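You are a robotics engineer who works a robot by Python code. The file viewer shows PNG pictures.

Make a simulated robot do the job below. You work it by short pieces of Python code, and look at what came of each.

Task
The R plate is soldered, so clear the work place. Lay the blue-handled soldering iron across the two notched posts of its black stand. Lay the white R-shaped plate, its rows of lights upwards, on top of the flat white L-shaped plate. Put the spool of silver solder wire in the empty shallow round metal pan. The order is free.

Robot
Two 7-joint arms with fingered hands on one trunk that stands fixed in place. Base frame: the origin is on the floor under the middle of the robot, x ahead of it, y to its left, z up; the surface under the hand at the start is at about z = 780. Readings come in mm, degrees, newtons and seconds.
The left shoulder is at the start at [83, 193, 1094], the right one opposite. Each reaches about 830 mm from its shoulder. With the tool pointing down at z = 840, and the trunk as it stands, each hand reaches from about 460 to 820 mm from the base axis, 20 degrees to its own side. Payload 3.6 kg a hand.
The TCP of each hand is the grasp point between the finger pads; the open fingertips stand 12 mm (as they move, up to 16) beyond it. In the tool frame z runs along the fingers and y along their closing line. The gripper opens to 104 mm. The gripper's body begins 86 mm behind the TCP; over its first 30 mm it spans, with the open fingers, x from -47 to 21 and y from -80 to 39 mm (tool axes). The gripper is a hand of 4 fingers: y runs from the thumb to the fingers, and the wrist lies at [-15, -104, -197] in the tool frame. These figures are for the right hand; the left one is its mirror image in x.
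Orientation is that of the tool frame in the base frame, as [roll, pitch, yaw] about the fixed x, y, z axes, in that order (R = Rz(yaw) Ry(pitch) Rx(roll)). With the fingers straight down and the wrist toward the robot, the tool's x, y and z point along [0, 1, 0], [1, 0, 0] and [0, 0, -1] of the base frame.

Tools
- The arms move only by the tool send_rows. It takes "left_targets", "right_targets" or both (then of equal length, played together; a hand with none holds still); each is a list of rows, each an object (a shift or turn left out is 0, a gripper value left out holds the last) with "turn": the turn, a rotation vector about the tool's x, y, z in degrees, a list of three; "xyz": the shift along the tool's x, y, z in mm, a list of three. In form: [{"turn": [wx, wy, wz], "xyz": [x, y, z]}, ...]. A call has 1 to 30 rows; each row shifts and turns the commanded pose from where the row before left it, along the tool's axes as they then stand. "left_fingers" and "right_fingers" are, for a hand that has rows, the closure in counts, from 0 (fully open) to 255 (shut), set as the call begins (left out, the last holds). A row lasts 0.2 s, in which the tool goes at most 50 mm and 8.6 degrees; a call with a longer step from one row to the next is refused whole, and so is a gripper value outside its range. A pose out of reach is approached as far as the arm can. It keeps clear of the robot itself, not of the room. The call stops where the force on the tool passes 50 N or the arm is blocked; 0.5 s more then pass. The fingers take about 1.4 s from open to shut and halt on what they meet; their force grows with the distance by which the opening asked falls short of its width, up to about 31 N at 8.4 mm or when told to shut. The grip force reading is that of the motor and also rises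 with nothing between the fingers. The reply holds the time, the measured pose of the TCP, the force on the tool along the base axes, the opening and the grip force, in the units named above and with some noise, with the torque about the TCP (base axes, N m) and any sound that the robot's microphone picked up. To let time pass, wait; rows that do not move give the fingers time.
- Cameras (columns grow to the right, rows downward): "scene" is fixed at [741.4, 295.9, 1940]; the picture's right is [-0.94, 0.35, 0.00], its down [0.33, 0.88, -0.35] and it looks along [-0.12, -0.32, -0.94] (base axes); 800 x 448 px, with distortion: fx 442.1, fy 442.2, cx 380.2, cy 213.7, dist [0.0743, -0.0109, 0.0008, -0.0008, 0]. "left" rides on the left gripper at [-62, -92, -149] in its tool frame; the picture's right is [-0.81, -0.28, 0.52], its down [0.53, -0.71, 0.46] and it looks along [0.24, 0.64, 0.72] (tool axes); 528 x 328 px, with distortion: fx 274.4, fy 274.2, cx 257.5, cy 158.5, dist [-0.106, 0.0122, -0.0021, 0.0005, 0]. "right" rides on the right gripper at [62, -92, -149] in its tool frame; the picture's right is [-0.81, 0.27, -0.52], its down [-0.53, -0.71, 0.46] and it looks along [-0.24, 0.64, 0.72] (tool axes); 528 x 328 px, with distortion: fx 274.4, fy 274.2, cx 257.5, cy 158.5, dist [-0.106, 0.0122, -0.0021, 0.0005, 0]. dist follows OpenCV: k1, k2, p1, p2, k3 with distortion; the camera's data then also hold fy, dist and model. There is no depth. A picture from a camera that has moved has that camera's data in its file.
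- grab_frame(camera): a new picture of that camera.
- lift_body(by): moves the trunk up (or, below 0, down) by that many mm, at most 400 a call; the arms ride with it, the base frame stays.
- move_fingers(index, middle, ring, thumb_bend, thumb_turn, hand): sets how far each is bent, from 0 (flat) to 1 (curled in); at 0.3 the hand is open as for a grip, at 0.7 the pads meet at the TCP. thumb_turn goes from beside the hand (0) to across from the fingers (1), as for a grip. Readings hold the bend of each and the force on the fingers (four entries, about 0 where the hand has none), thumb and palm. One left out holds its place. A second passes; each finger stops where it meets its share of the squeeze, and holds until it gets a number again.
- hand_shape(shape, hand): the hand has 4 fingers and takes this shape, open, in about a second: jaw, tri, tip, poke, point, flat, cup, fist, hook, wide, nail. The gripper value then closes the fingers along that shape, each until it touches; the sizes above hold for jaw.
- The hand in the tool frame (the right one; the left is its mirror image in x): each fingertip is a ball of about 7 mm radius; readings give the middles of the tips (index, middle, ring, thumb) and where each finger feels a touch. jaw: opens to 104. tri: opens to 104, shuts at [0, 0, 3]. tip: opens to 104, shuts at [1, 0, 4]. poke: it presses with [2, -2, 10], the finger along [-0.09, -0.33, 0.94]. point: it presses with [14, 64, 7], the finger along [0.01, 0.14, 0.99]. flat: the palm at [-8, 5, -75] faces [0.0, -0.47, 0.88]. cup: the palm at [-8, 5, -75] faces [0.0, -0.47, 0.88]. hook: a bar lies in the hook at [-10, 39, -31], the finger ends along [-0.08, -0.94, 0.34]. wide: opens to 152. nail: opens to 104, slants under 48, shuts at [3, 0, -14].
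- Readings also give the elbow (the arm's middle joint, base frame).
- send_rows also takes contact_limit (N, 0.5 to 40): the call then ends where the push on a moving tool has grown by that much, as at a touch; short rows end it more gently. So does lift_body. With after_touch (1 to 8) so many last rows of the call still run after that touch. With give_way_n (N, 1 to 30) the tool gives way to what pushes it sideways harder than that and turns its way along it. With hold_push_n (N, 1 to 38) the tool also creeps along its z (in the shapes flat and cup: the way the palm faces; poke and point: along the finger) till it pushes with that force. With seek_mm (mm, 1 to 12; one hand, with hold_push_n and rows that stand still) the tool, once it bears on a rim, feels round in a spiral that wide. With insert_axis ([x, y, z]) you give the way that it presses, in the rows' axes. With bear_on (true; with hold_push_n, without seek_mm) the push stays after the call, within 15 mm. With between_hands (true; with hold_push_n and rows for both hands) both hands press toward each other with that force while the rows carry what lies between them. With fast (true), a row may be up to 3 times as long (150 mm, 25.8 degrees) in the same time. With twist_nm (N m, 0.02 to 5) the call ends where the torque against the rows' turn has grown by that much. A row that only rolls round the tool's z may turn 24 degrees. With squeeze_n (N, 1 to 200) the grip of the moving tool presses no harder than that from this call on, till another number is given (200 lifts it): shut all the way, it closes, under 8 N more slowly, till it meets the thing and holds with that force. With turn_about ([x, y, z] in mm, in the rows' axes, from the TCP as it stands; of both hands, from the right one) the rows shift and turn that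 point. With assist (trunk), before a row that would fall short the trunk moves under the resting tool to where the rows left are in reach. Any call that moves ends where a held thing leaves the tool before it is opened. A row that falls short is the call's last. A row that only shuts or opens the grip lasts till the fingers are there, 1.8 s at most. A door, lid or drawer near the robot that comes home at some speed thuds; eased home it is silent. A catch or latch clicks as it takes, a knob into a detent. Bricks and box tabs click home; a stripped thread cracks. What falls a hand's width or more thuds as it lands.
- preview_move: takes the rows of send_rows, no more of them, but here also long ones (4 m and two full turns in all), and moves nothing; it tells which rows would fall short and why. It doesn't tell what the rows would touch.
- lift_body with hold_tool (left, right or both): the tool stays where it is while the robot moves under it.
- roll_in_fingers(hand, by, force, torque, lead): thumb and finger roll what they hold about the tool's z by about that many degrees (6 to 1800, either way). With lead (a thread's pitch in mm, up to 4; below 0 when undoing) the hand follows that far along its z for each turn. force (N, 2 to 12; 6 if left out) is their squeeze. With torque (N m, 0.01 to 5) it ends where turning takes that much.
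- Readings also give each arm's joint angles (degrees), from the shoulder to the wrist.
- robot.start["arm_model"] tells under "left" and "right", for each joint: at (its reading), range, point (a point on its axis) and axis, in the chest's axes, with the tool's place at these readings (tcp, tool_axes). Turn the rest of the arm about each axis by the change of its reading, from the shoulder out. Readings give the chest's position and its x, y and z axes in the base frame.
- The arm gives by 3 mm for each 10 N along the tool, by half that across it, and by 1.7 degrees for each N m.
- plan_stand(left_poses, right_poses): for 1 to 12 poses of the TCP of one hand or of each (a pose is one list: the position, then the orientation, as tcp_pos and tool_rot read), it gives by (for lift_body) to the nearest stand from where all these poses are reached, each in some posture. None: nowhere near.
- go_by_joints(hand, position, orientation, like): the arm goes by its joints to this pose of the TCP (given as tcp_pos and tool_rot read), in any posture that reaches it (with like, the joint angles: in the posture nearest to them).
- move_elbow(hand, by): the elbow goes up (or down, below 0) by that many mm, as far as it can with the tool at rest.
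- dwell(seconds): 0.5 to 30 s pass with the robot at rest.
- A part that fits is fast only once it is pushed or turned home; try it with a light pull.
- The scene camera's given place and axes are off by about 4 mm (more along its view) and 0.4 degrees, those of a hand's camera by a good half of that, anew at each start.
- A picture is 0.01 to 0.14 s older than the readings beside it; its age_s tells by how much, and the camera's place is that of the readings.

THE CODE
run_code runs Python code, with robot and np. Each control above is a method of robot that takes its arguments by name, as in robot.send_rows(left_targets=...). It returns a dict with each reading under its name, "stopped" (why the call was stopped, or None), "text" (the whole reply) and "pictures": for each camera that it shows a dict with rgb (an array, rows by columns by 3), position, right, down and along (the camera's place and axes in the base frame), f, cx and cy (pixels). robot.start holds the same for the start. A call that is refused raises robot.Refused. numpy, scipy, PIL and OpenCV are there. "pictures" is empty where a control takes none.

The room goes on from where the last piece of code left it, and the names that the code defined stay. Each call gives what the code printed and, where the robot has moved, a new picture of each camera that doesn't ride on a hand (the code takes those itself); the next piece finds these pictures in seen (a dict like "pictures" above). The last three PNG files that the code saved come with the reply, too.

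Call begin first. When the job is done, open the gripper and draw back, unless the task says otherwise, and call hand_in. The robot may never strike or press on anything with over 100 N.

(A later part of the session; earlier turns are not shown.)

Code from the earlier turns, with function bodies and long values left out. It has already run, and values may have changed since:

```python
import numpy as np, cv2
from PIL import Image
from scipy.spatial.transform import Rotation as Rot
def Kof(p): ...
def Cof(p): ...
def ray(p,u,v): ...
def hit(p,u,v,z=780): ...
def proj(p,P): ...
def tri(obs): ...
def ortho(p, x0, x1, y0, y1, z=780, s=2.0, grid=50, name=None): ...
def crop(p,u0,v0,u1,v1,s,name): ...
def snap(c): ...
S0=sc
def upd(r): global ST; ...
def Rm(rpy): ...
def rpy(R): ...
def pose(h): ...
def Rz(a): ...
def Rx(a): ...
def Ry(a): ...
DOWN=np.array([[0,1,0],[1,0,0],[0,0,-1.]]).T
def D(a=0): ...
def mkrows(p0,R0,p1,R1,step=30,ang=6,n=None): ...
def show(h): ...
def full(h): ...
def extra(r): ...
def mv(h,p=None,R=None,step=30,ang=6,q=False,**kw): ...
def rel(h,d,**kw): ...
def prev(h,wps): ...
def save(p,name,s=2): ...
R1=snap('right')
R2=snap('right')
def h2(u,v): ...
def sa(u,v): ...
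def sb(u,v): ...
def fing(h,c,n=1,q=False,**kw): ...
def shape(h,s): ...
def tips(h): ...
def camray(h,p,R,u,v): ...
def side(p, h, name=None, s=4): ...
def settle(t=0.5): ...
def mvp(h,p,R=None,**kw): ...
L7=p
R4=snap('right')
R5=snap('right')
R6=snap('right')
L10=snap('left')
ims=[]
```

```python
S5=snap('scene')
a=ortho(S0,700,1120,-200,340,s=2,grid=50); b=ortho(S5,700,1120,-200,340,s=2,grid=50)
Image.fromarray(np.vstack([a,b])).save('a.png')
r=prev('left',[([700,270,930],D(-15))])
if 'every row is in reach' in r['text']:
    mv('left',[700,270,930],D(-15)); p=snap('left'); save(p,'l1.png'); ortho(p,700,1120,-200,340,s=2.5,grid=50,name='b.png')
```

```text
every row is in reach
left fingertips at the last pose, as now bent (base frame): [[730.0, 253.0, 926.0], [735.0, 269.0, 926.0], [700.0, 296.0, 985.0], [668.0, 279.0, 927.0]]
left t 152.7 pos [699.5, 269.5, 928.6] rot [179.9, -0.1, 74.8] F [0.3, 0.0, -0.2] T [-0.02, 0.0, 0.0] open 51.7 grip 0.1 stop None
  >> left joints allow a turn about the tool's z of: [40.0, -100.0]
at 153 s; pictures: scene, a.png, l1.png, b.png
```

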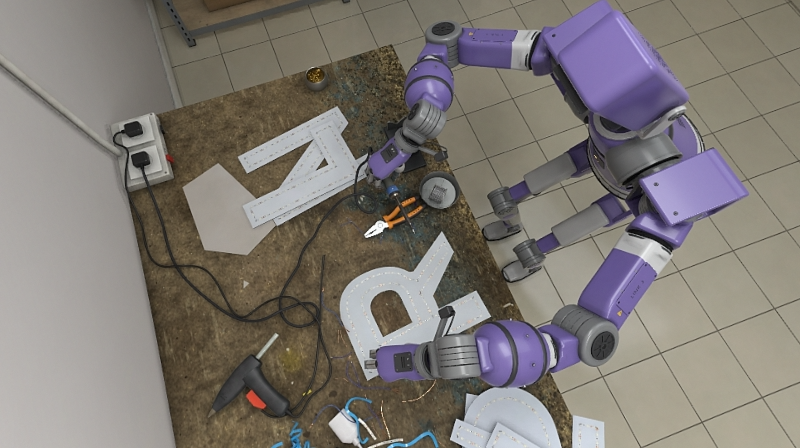

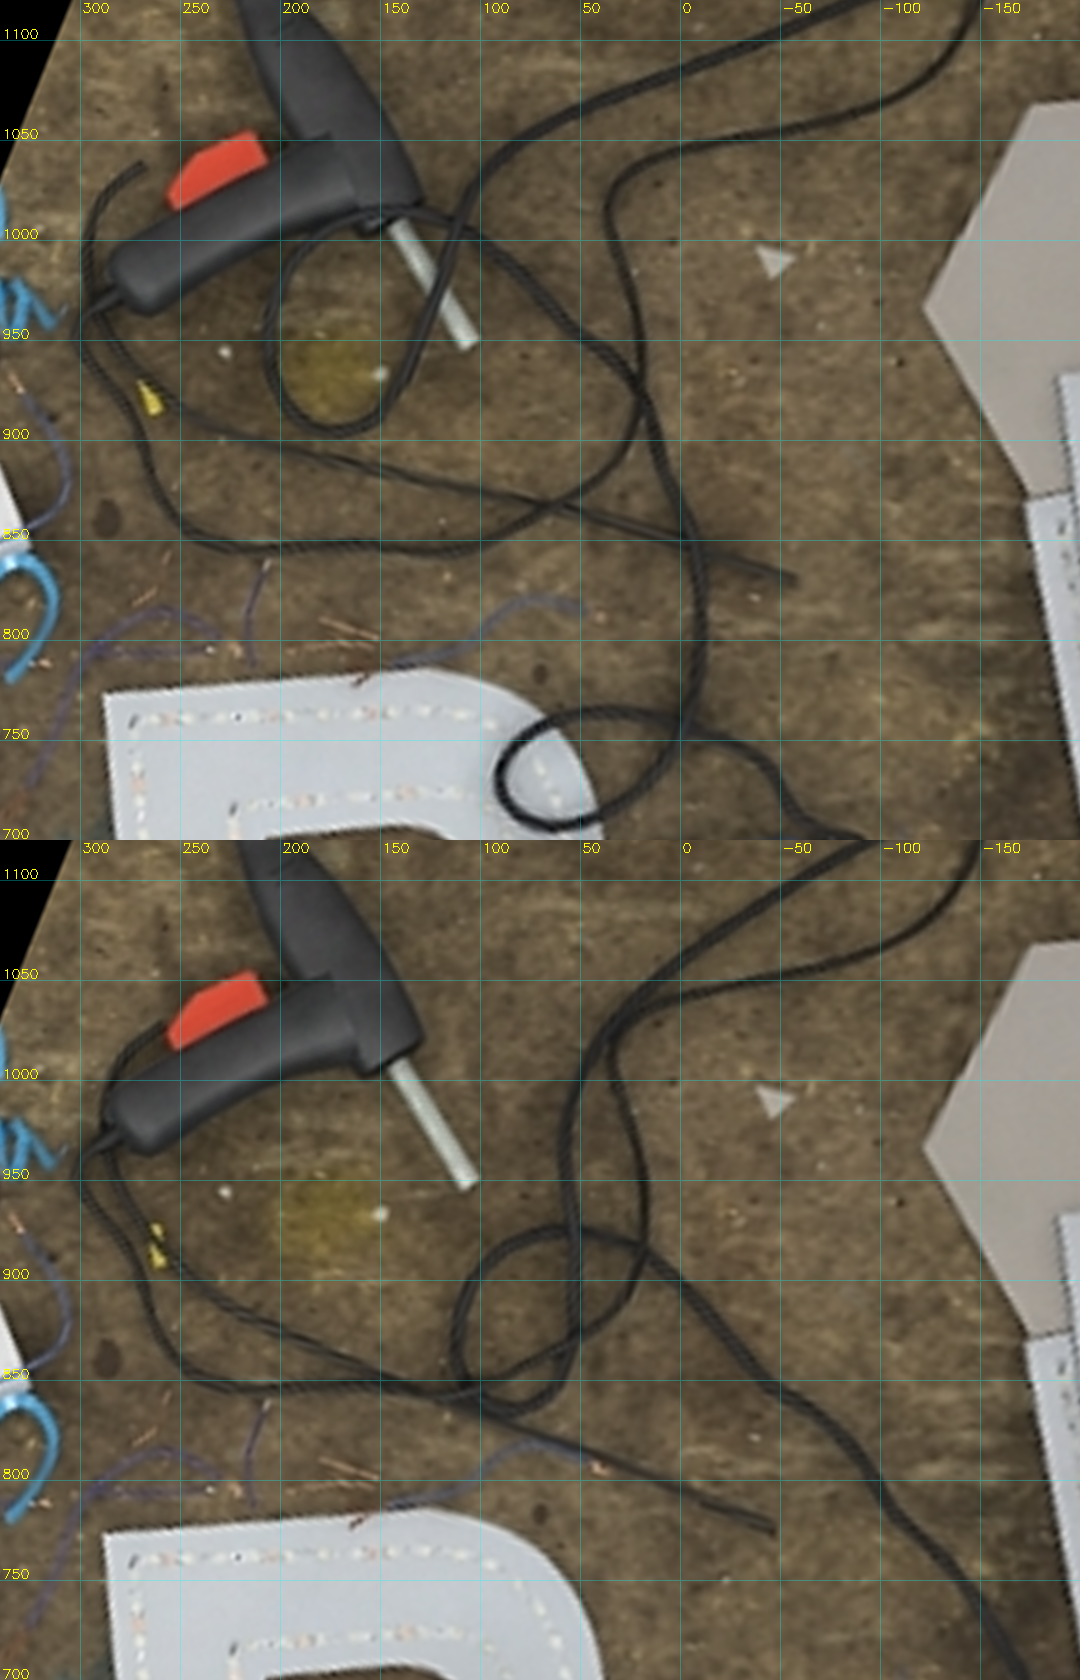

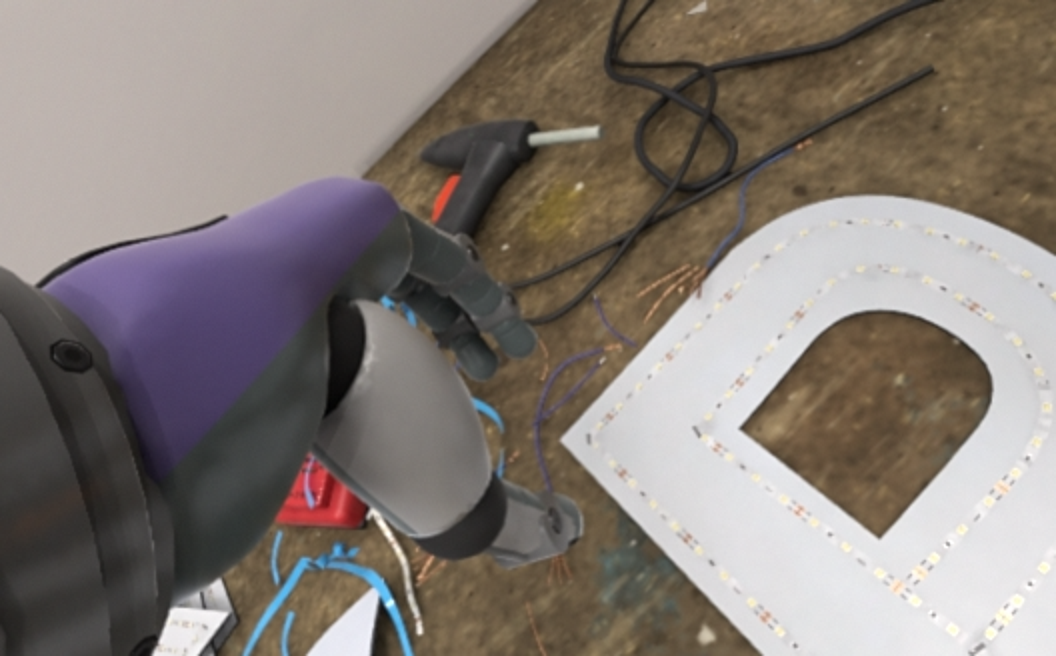

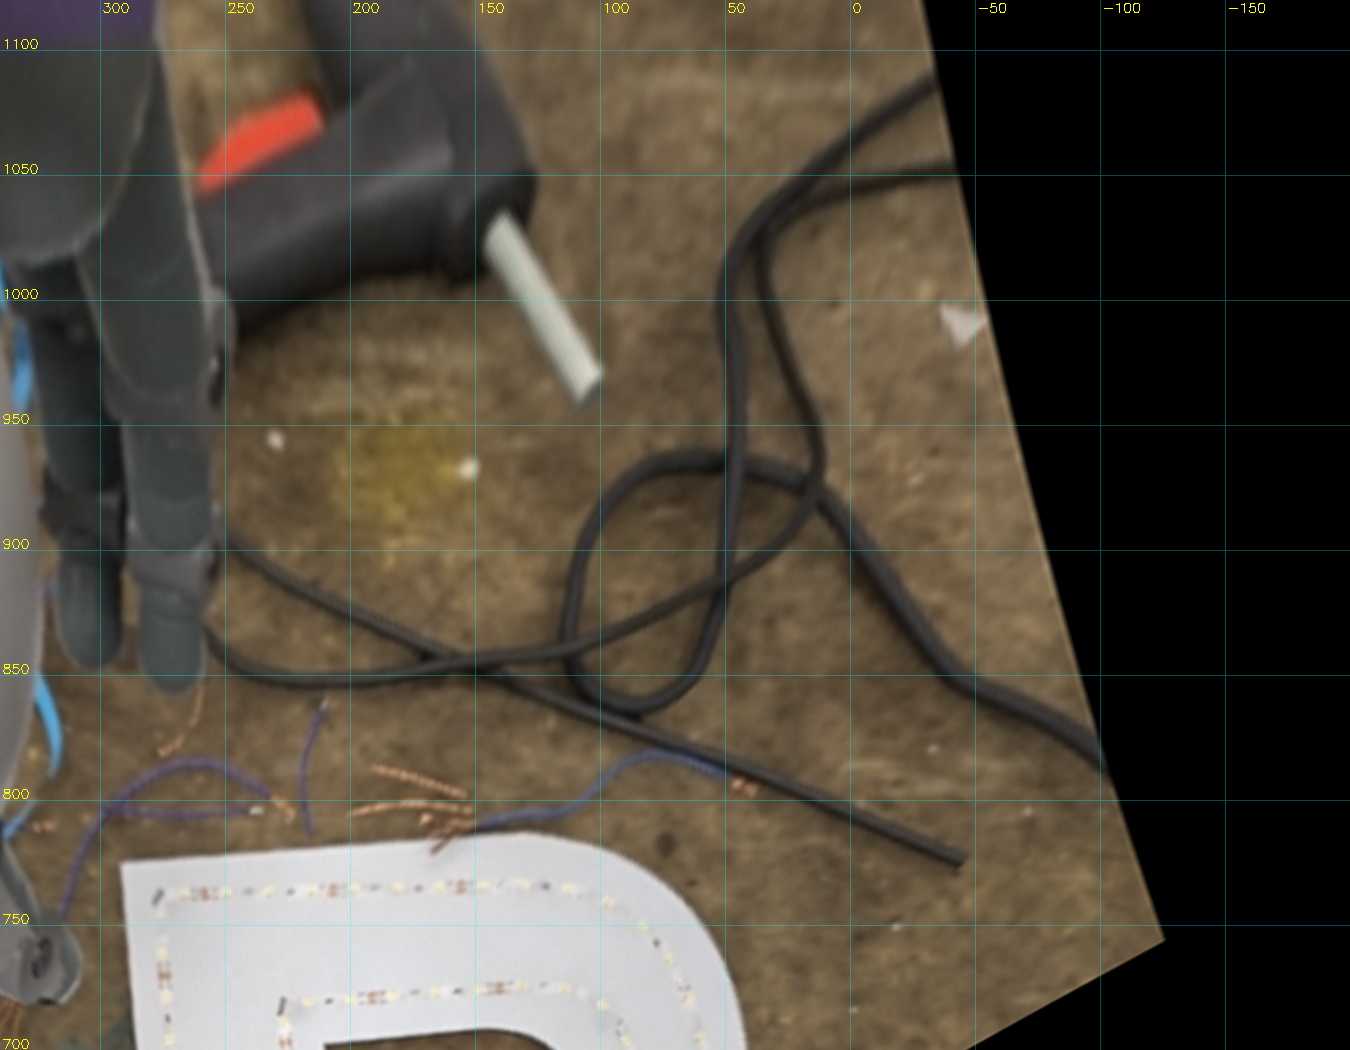

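```python
mv('left',[600,330,950],D(-30),q=True)
prev('right',[([660,-200,960],D(5)),([680,-290,980],D(0)),([670,-380,990],D(0))])
ims=[]
for P,a in [([660,-200,960],5),([680,-290,980],0),([670,-370,990],0)]:
    r=mvp('right',P,D(a),step=15,ang=3,contact_limit=5); s=snap('scene'); ims.append(ortho(s,350,1150,-500,300,s=0.8,grid=100))
    if r['stopped']: break
Image.fromarray(np.hstack(ims)).save('a.png'); save(snap('right'),'r1.png')
```

```text
every row is in reach
right fingertips at the last pose, as now bent (base frame): [[682.0, -372.0, 989.0], [682.0, -388.0, 988.0], [681.0, -406.0, 992.0], [651.0, -377.0, 989.0]]
right t 161.1 pos [658.8, -198.0, 965.3] rot [179.8, -0.4, 95.3] F [-0.4, -0.6, -0.5] T [-0.01, 0.0, 0.03] open 15.7 grip 19.7 stop None
right t 166.8 pos [679.8, -290.6, 977.8] rot [179.9, 0.3, 89.5] F [0.2, 0.2, -1.1] T [0.05, 0.0, 0.02] open 15.5 grip 20.1 stop None
right t 171.9 pos [671.0, -370.0, 991.2] rot [-180.0, 0.4, 90.0] F [-0.4, 0.9, -0.5] T [0.01, 0.03, 0.05] open 15.6 grip 19.4 stop None
at 172 s; pictures: scene, a.png, r1.png
```

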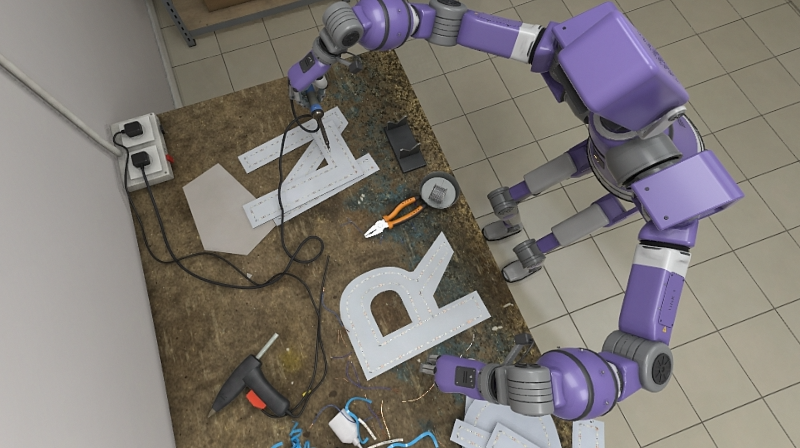

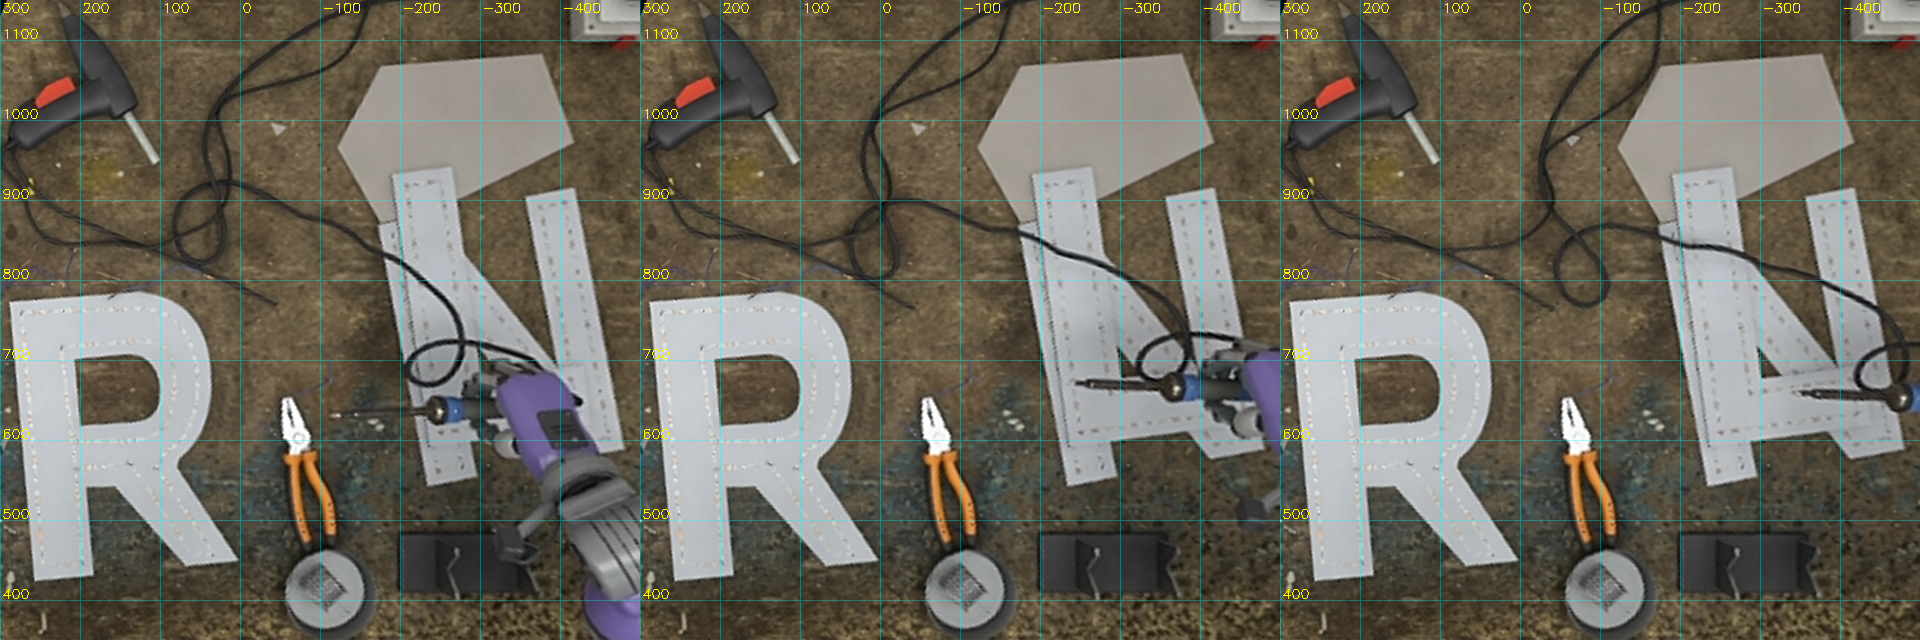

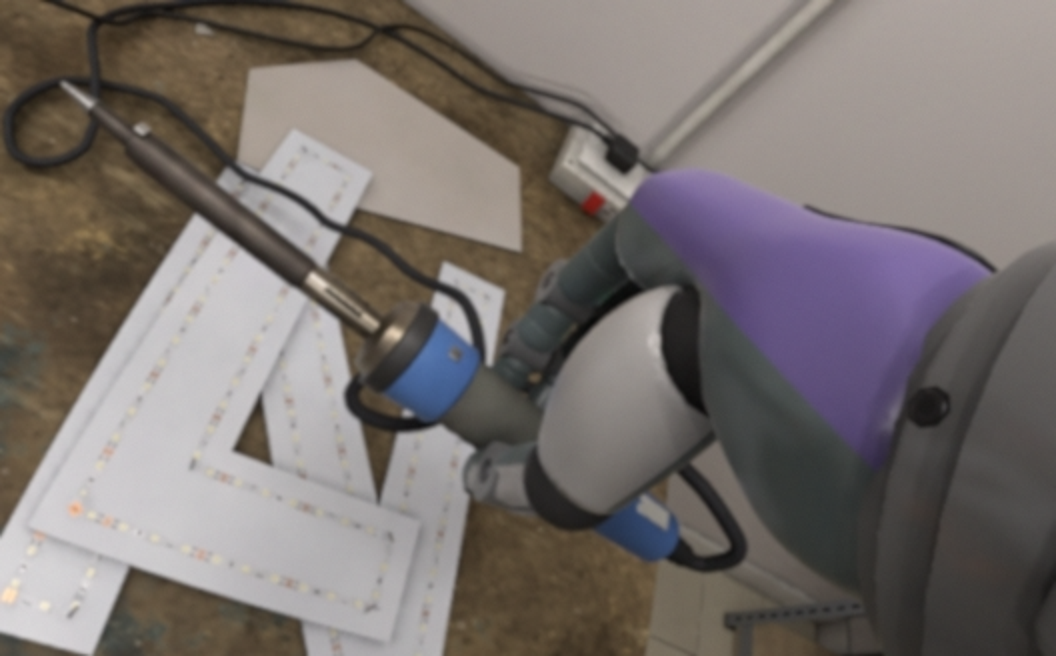

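```python
wps=[([580,-200,980],0),([510,-40,950],0),([440,-20,900],0)]
prev('right',[(P,D(a)) for P,a in wps])
ims=[]
for P,a in wps:
    r=mvp('right',P,D(a),step=15,ang=3,contact_limit=5); s=snap('scene'); ims.append(ortho(s,350,1150,-500,300,s=0.8,grid=100))
    if r['stopped']: break
Image.fromarray(np.hstack(ims)).save('a.png'); save(snap('right'),'r1.png')
```

```text
every row is in reach
right fingertips at the last pose, as now bent (base frame): [[451.0, -14.0, 899.0], [451.0, -31.0, 899.0], [450.0, -47.0, 903.0], [420.0, -20.0, 899.0]]
right t 181.0 pos [579.6, -199.6, 981.1] rot [-180.0, -0.5, 90.0] F [-0.3, 0.6, -0.7] T [0.01, -0.02, 0.02] open 14.4 grip 20.0 stop None
right t 189.8 pos [508.7, -40.6, 948.8] rot [-179.7, 0.0, 90.1] F [-0.3, 0.5, -1.4] T [-0.01, 0.03, -0.02] open 15.2 grip 20.4 stop None
right t 194.7 pos [441.8, -19.3, 900.3] rot [179.6, 0.1, 90.2] F [0.7, 0.0, -0.2] T [0.04, 0.01, 0.0] open 15.1 grip 20.3 stop None
at 195 s; pictures: scene, a.png, r1.png
```

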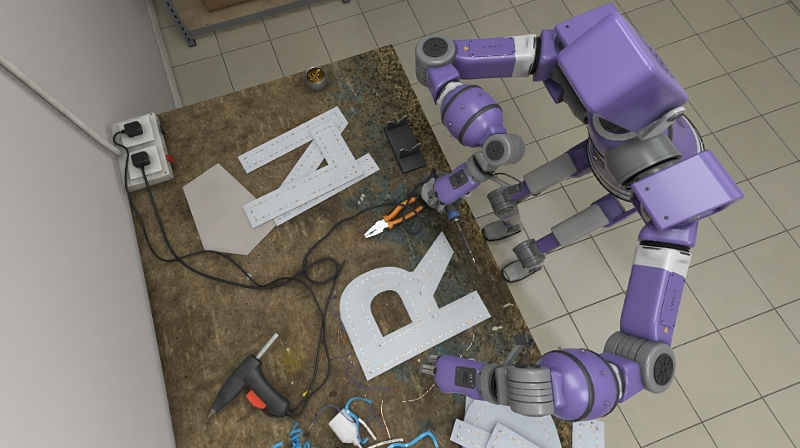

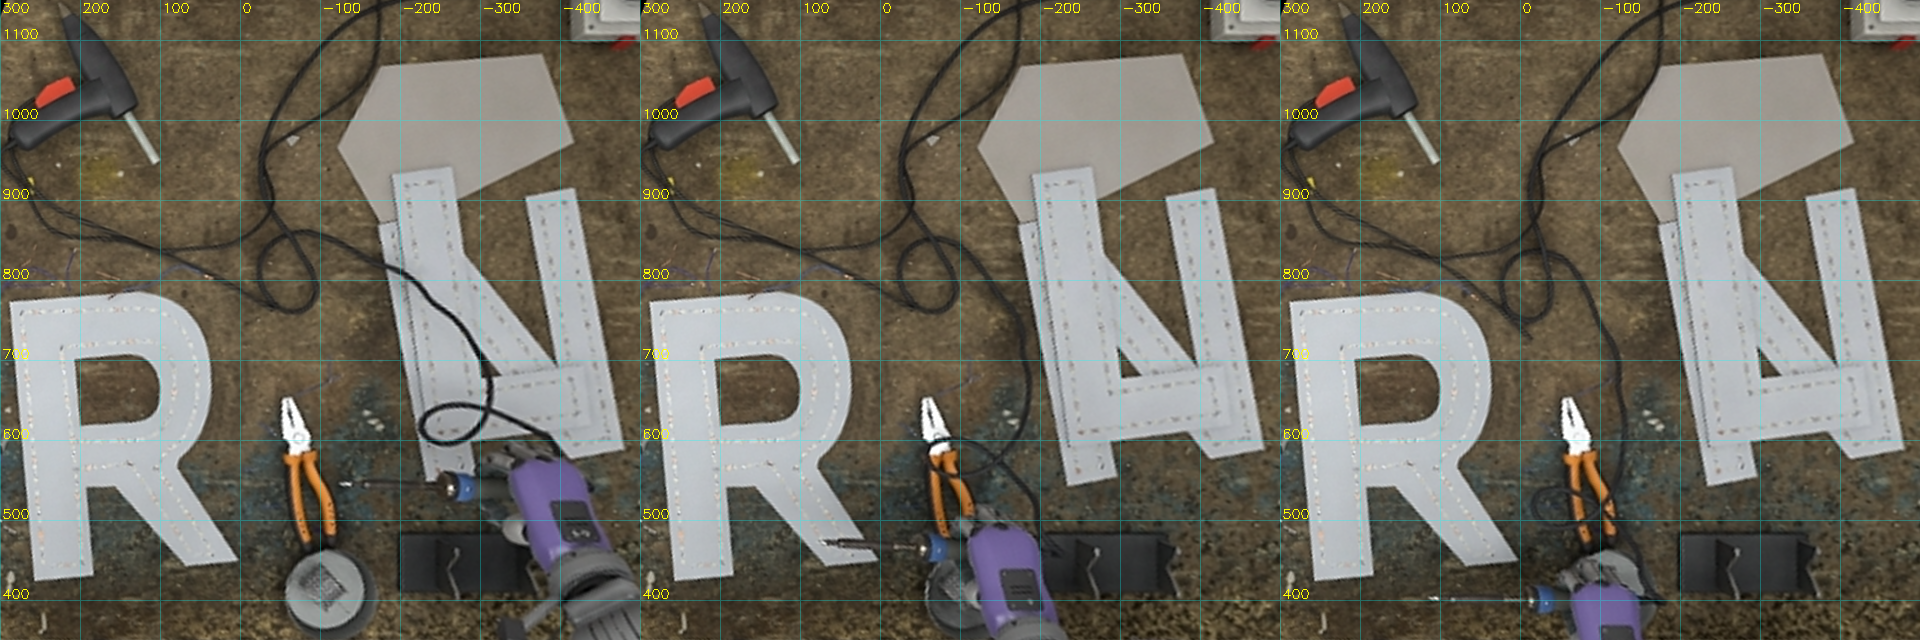

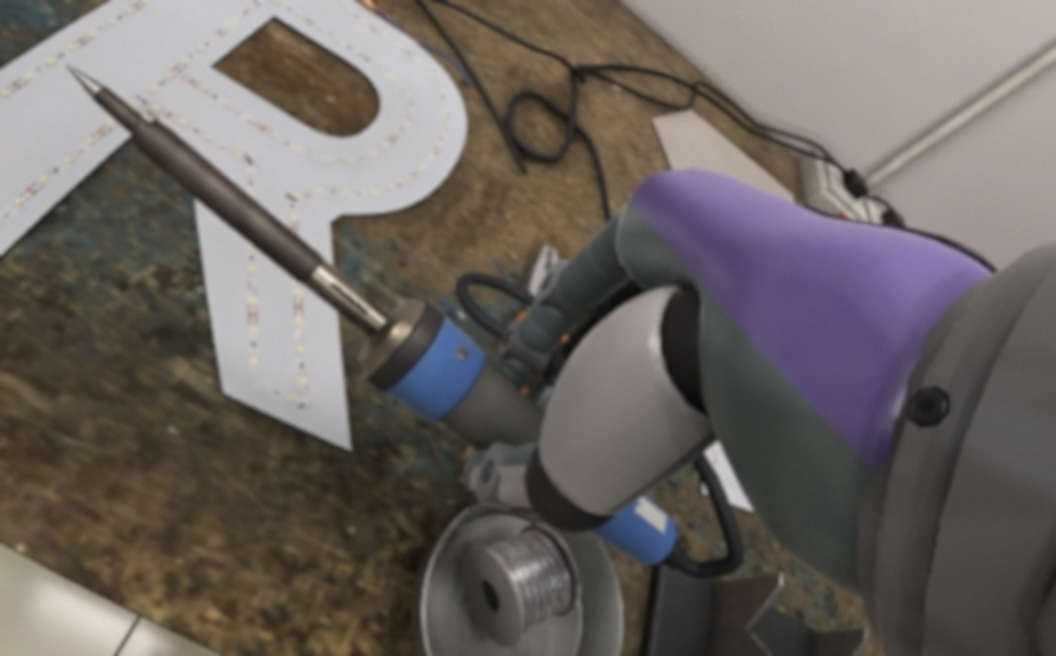

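```python
wps=[([430,-140,885],0),([430,-220,880],0),([450,-285,880],0)]
ims=[]
for P,a in wps:
    r=mvp('right',P,D(a),step=15,ang=3,contact_limit=5); s=snap('scene'); ims.append(ortho(s,350,1150,-500,300,s=0.8,grid=100))
    if r['stopped']: break
Image.fromarray(np.hstack(ims)).save('a.png'); R7=snap('right'); save(R7,'r1.png'); full('right')
```

```text
right t 201.1 pos [428.8, -139.6, 885.2] rot [179.9, -0.1, 89.9] F [0.2, 0.6, -2.3] T [0.01, 0.02, 0.01] open 15.6 grip 20.3 stop None
right t 205.7 pos [431.6, -221.1, 880.0] rot [179.9, -0.1, 89.9] F [0.5, 0.2, -0.7] T [0.03, 0.01, 0.09] open 15.6 grip 19.9 stop None
right t 209.8 pos [448.4, -285.3, 879.5] rot [179.9, -0.1, 90.0] F [0.5, 0.4, -1.5] T [-0.06, 0.03, 0.01] open 15.6 grip 19.9 stop None
right t 209.8 pos [448.4, -285.3, 879.5] rot [179.9, -0.1, 90.0] F [0.5, 0.4, -1.5] T [-0.06, 0.03, 0.01] open 15.6 grip 19.9 stop None
    {'shape': 'jaw', 'bend': [0.68, 0.67, 0.68, 0.62, 1.0], 'finger forces': [9.1, 5.1, 2.8, 0.0, 16.3, 0.0], 'fingertips': [[5.2, 11.8, 3.4], [-10.1, 11.8, 2.5], [-28.0, 10.3, 0.5], [-0.5, -18.9, 2.8]], 'joint angles': [107.2, 85.3, -77.6, 135.4, 56.5, -66.0, 56.9], 'elbow': [134.9, -501.5, 1086.1]}
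at 210 s; pictures: scene, a.png, r1.png
```

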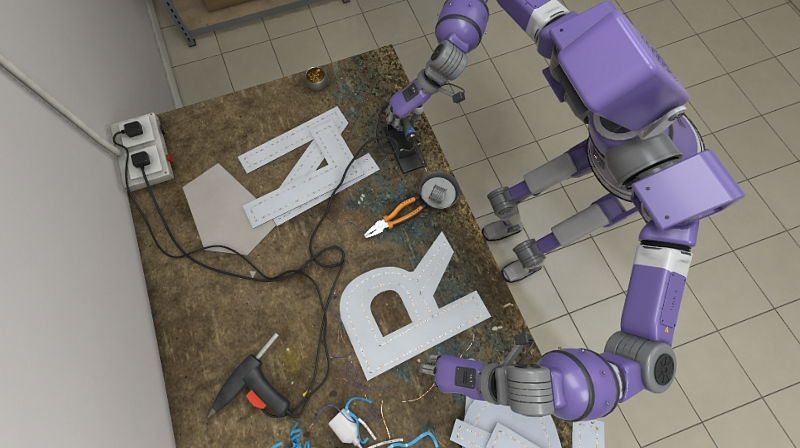

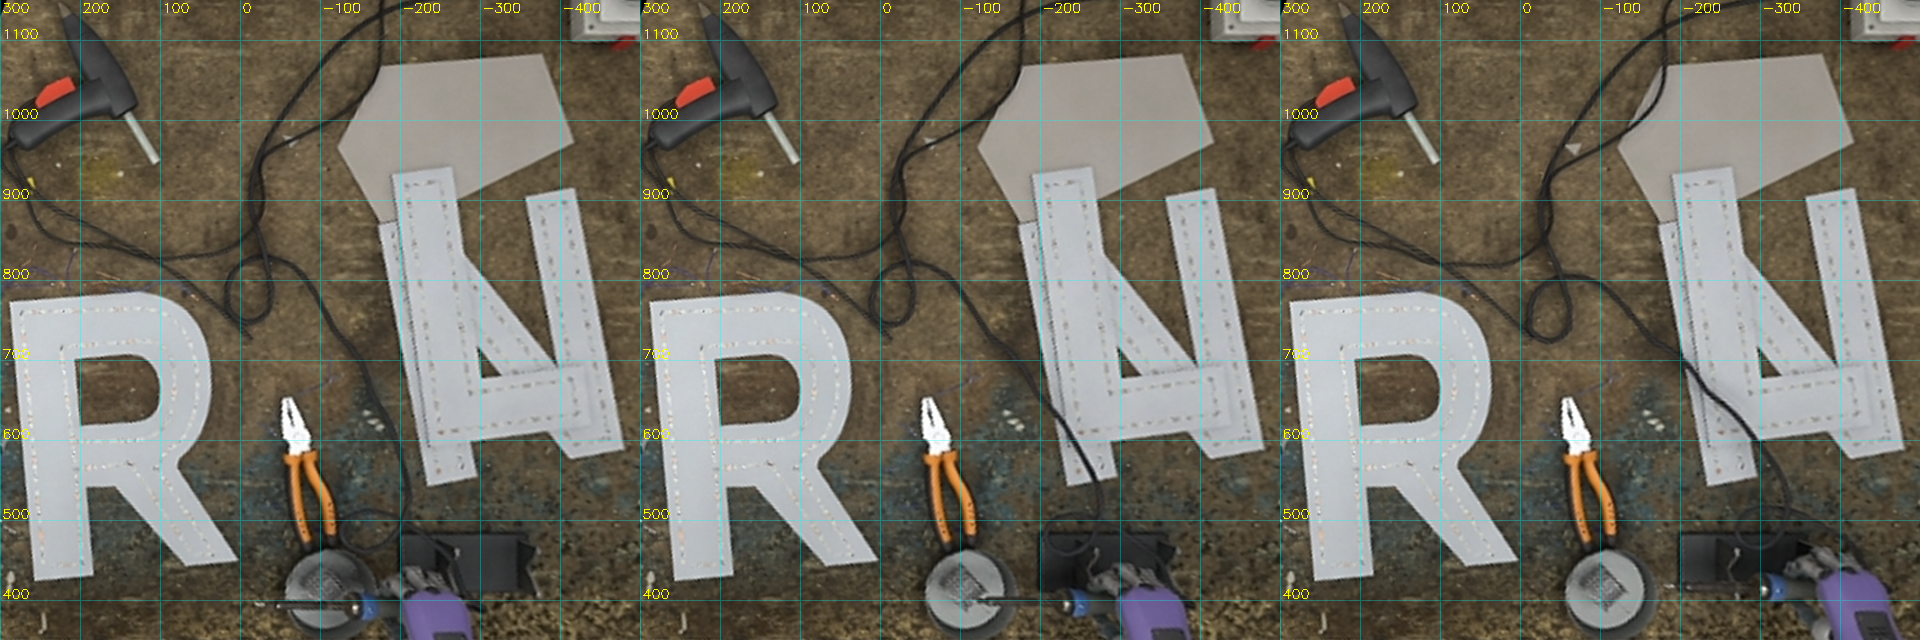

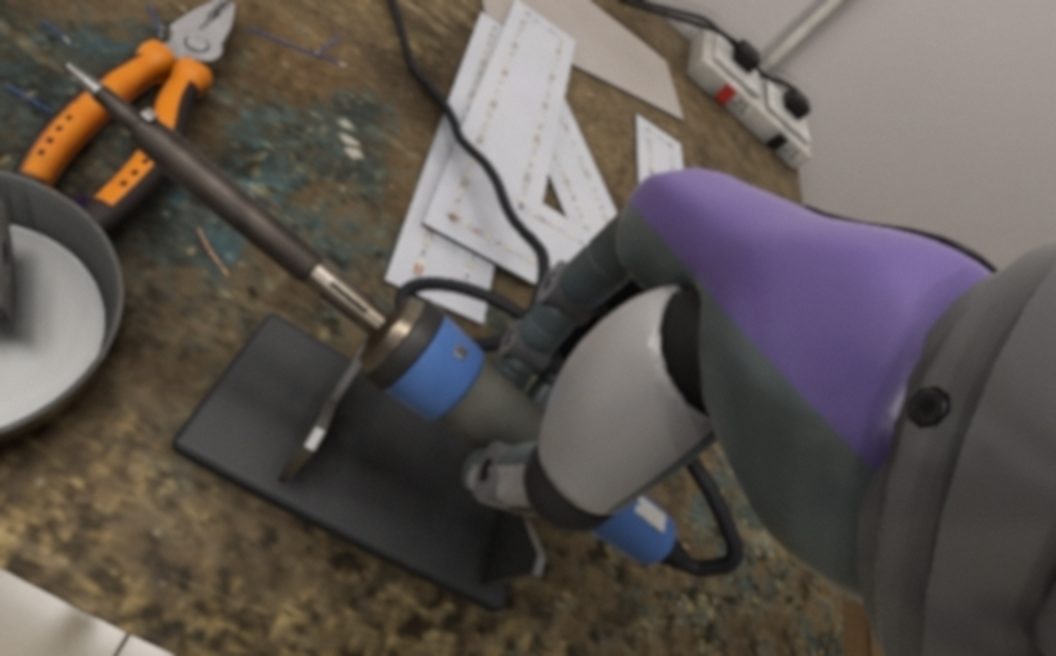

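```python
Rl=Rz(-60)@Ry(-20)@DOWN
r=prev('left',[([560,150,930],D(-50)),([540,-20,880],Rl)])
if 'every row is in reach' in r['text']:
    mv('left',[560,150,930],D(-50),q=True); mvp('left',[540,-20,880],Rl)
L11=snap('left'); R8=snap('right'); S6=snap('scene'); save(L11,'l1.png'); crop(L11,230,0,480,200,5,'a.png'); crop(S6,360,80,460,200,8,'b.png')
```

```text
every row is in reach
left fingertips at the last pose, as now bent (base frame): [[549.0, -52.0, 889.0], [564.0, -45.0, 889.0], [550.0, 15.0, 931.0], [525.0, 7.0, 867.0]]
left t 214.3 pos [536.7, -18.4, 880.0] rot [160.1, 0.1, 30.0] F [0.3, -0.3, 0.6] T [0.0, 0.0, -0.03] open 51.7 grip 0.0 stop None
at 214 s; pictures: scene, l1.png, a.png, b.png
```

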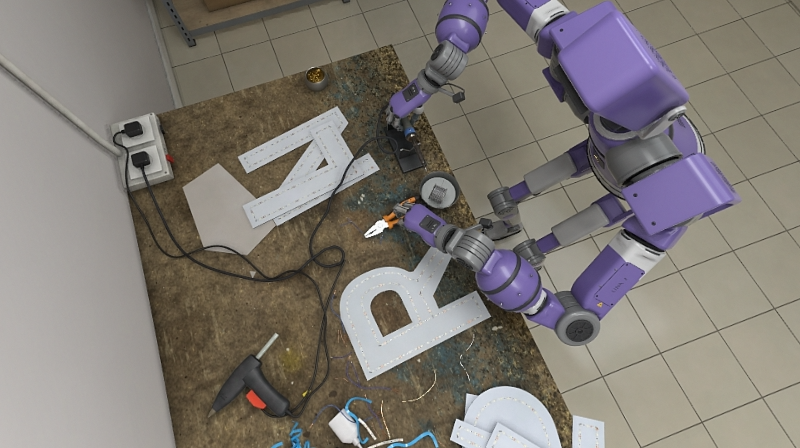

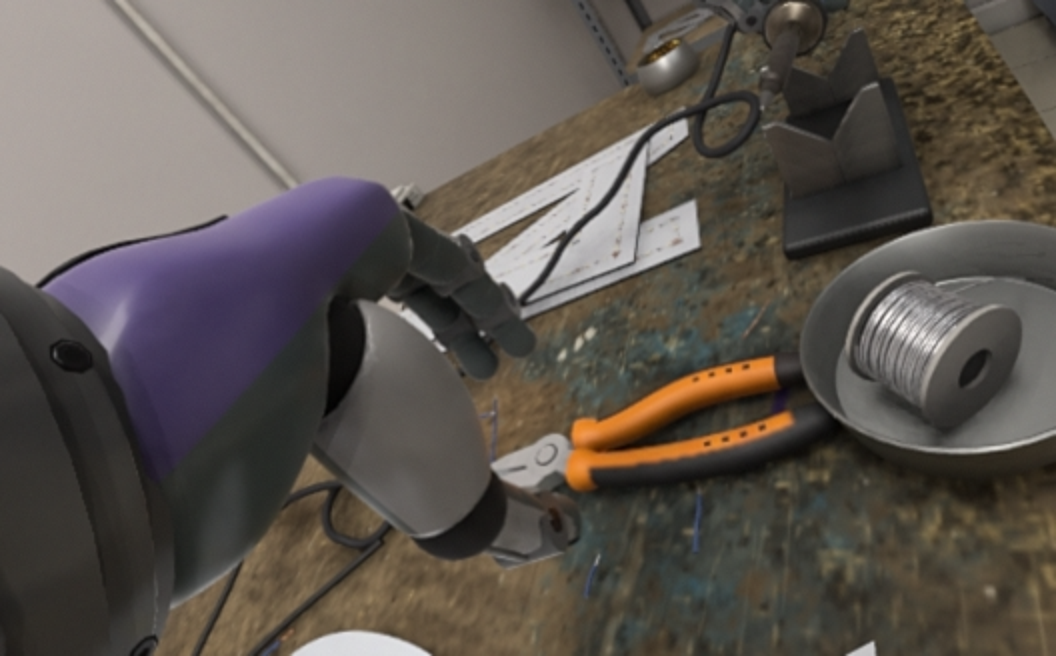

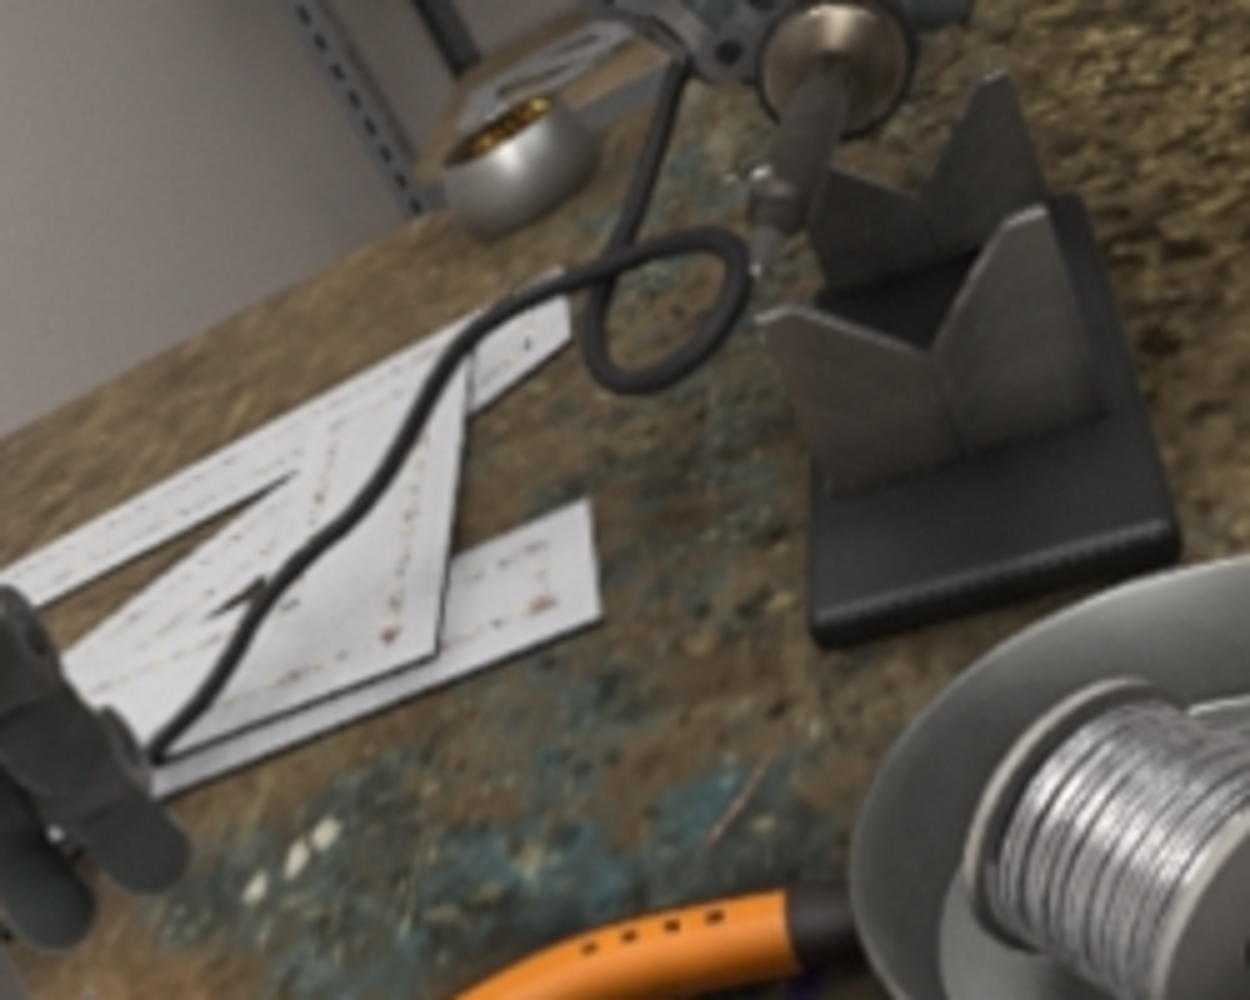

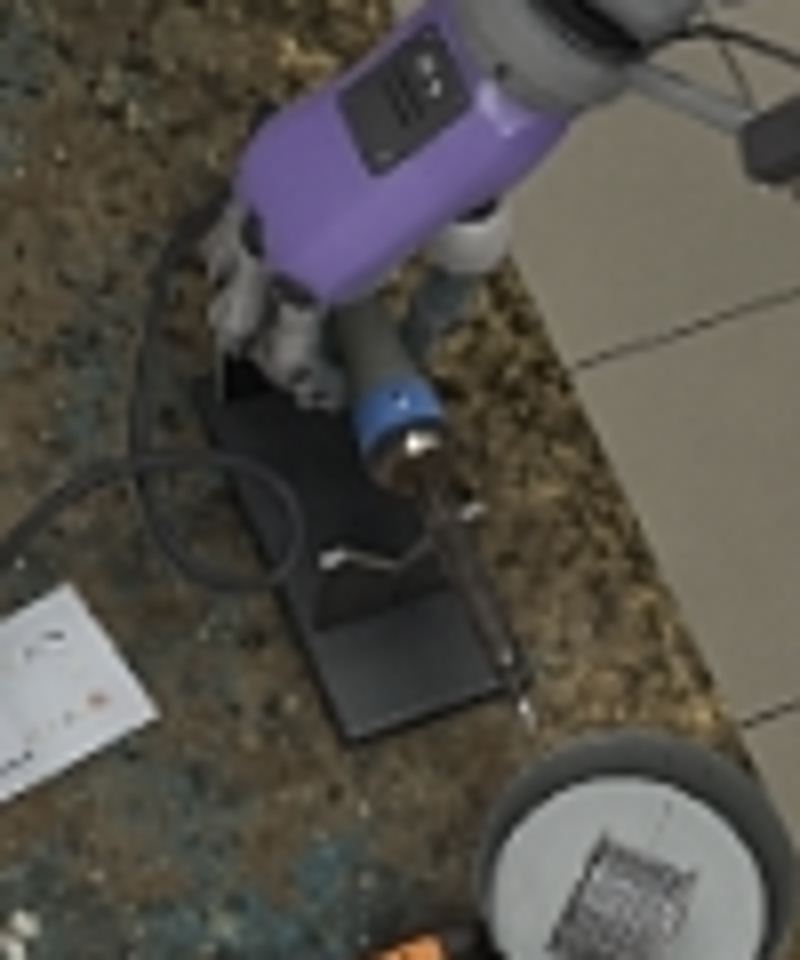

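```python
def cr(u0,v0,s): return lambda u,v:(u0+(u+.5)/s-.5,v0+(v+.5)/s-.5)
la=cr(230,0,5); sb2=cr(360,80,8)
tip,e=tri([(L11,*la(758,275)),(R8,*h2(67,64)),(S6,*sb2(531,730))]); print('tip',tip,e)
col,e=tri([(L11,*la(826,75)),(R8,*h2(384,326)),(S6,*sb2(420,470))]); print('shaft root',col,e)
print('A notch',tri([(L11,*la(929,352)),(R1,*h2(92,322)),(R2,*h2(122,268)),(L7,*h2(625,166)),(S6,*sb2(395,565))]))
print('B notch',tri([(L11,*la(918,196)),(R1,*h2(290,445)),(R2,*h2(280,425)),(L7,*h2(685,39)),(S0,*sa(293,190))]))
print('A near',tri([(L11,*la(1030,214)),(R8,*h2(314,438)),(R1,*h2(37,344)),(S6,*sb2(470,511))]))
print('A far',tri([(L11,*la(775,315)),(R1,*h2(127,256)),(S6,*sb2(333,558))]))
ax=(tip-col)/np.linalg.norm(tip-col); print(ax*100,np.linalg.norm(tip-col))
p0,R_=pose('right'); print('tool', R_.T@(tip-p0),R_.T@(col-p0))
rear=col-ax*124; print('rear',rear,proj(R8,rear)*2, 'seen ~ (668,545)')
```

```text
tip [ 453.5 -126.7  903.6] [2.2, 1.9, 2.7]
shaft root [ 447.9 -235.1  888.6] [1.6, 1.9, 2.9]
A notch (array([ 451.1, -236.2,  821.7]), [2.4, 1.8, 0.5, 1.4, 3.4])
B notch (array([ 451.2, -336.2,  813. ]), [2.1, 1.1, 1.8, 0.9, 2.7])
A near (array([ 424.3, -235.6,  844.7]), [2.8, 1.1, 2.0, 3.3])
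A far (array([ 476.2, -236. ,  844.5]), [2.4, 1.9, 2.9])
[ 5.1 98.9 13.7] 109.57453701527531
tool [158.7   5.3 -23.7] [50.2 -0.4 -9. ]
rear [ 441.5 -357.7  871.7] [[649.6 531.8]] seen ~ (668,545)
at 214 s; pictures: none, as the robot has not moved
```

```python
def rot_a2b(a,b):
    a=a/np.linalg.norm(a);b=b/np.linalg.norm(b);v=np.cross(a,b);return Rot.from_rotvec(v/np.linalg.norm(v)*np.arctan2(np.linalg.norm(v),a@b)).as_matrix()
root_t=R_.T@(col-p0); ax_t=R_.T@ax
Ri=rot_a2b(ax,np.array([0.005,1,-0.005]))@R_
root_goal=np.array([451.2,-242,828.5])
pi=root_goal-Ri@root_t; print(pi,rpy(Ri))
r=prev('right',[(pi+[0,0,45],Ri),(pi+[0,0,20],Ri),(pi,Ri)])
mv('right',pi+[0,0,45],Ri,step=5,ang=2,contact_limit=4)
mvp('right',pi+[0,0,20],Ri,step=5,contact_limit=3)
L12=snap('left'); R9=snap('right'); S7=snap('scene'); save(R9,'r1.png'); crop(L12,300,0,480,150,6,'a.png'); crop(S7,360,80,460,200,8,'b.png')
```

```text
[ 453.9 -292.9  826.7] [-179.9    8.    92.7]
every row is in reach
right fingertips at the last pose, as now bent (base frame): [[465.0, -288.0, 823.0], [466.0, -302.0, 825.0], [465.0, -320.0, 831.0], [434.0, -294.0, 824.0]]
right t 215.8 pos [453.8, -291.3, 871.9] rot [-179.4, 8.2, 92.4] F [-0.1, -0.1, 0.1] T [-0.01, 0.04, 0.04] open 15.6 grip 20.0 stop None
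  >> right joints allow a turn about the tool's z of: [110.0, -220.0]
right t 218.5 pos [453.0, -293.2, 845.3] rot [-180.0, 8.0, 92.8] F [0.2, -0.2, -1.0] T [0.03, 0.02, 0.01] open 14.6 grip 20.3 stop None
at 218 s; pictures: scene, r1.png, a.png, b.png
```

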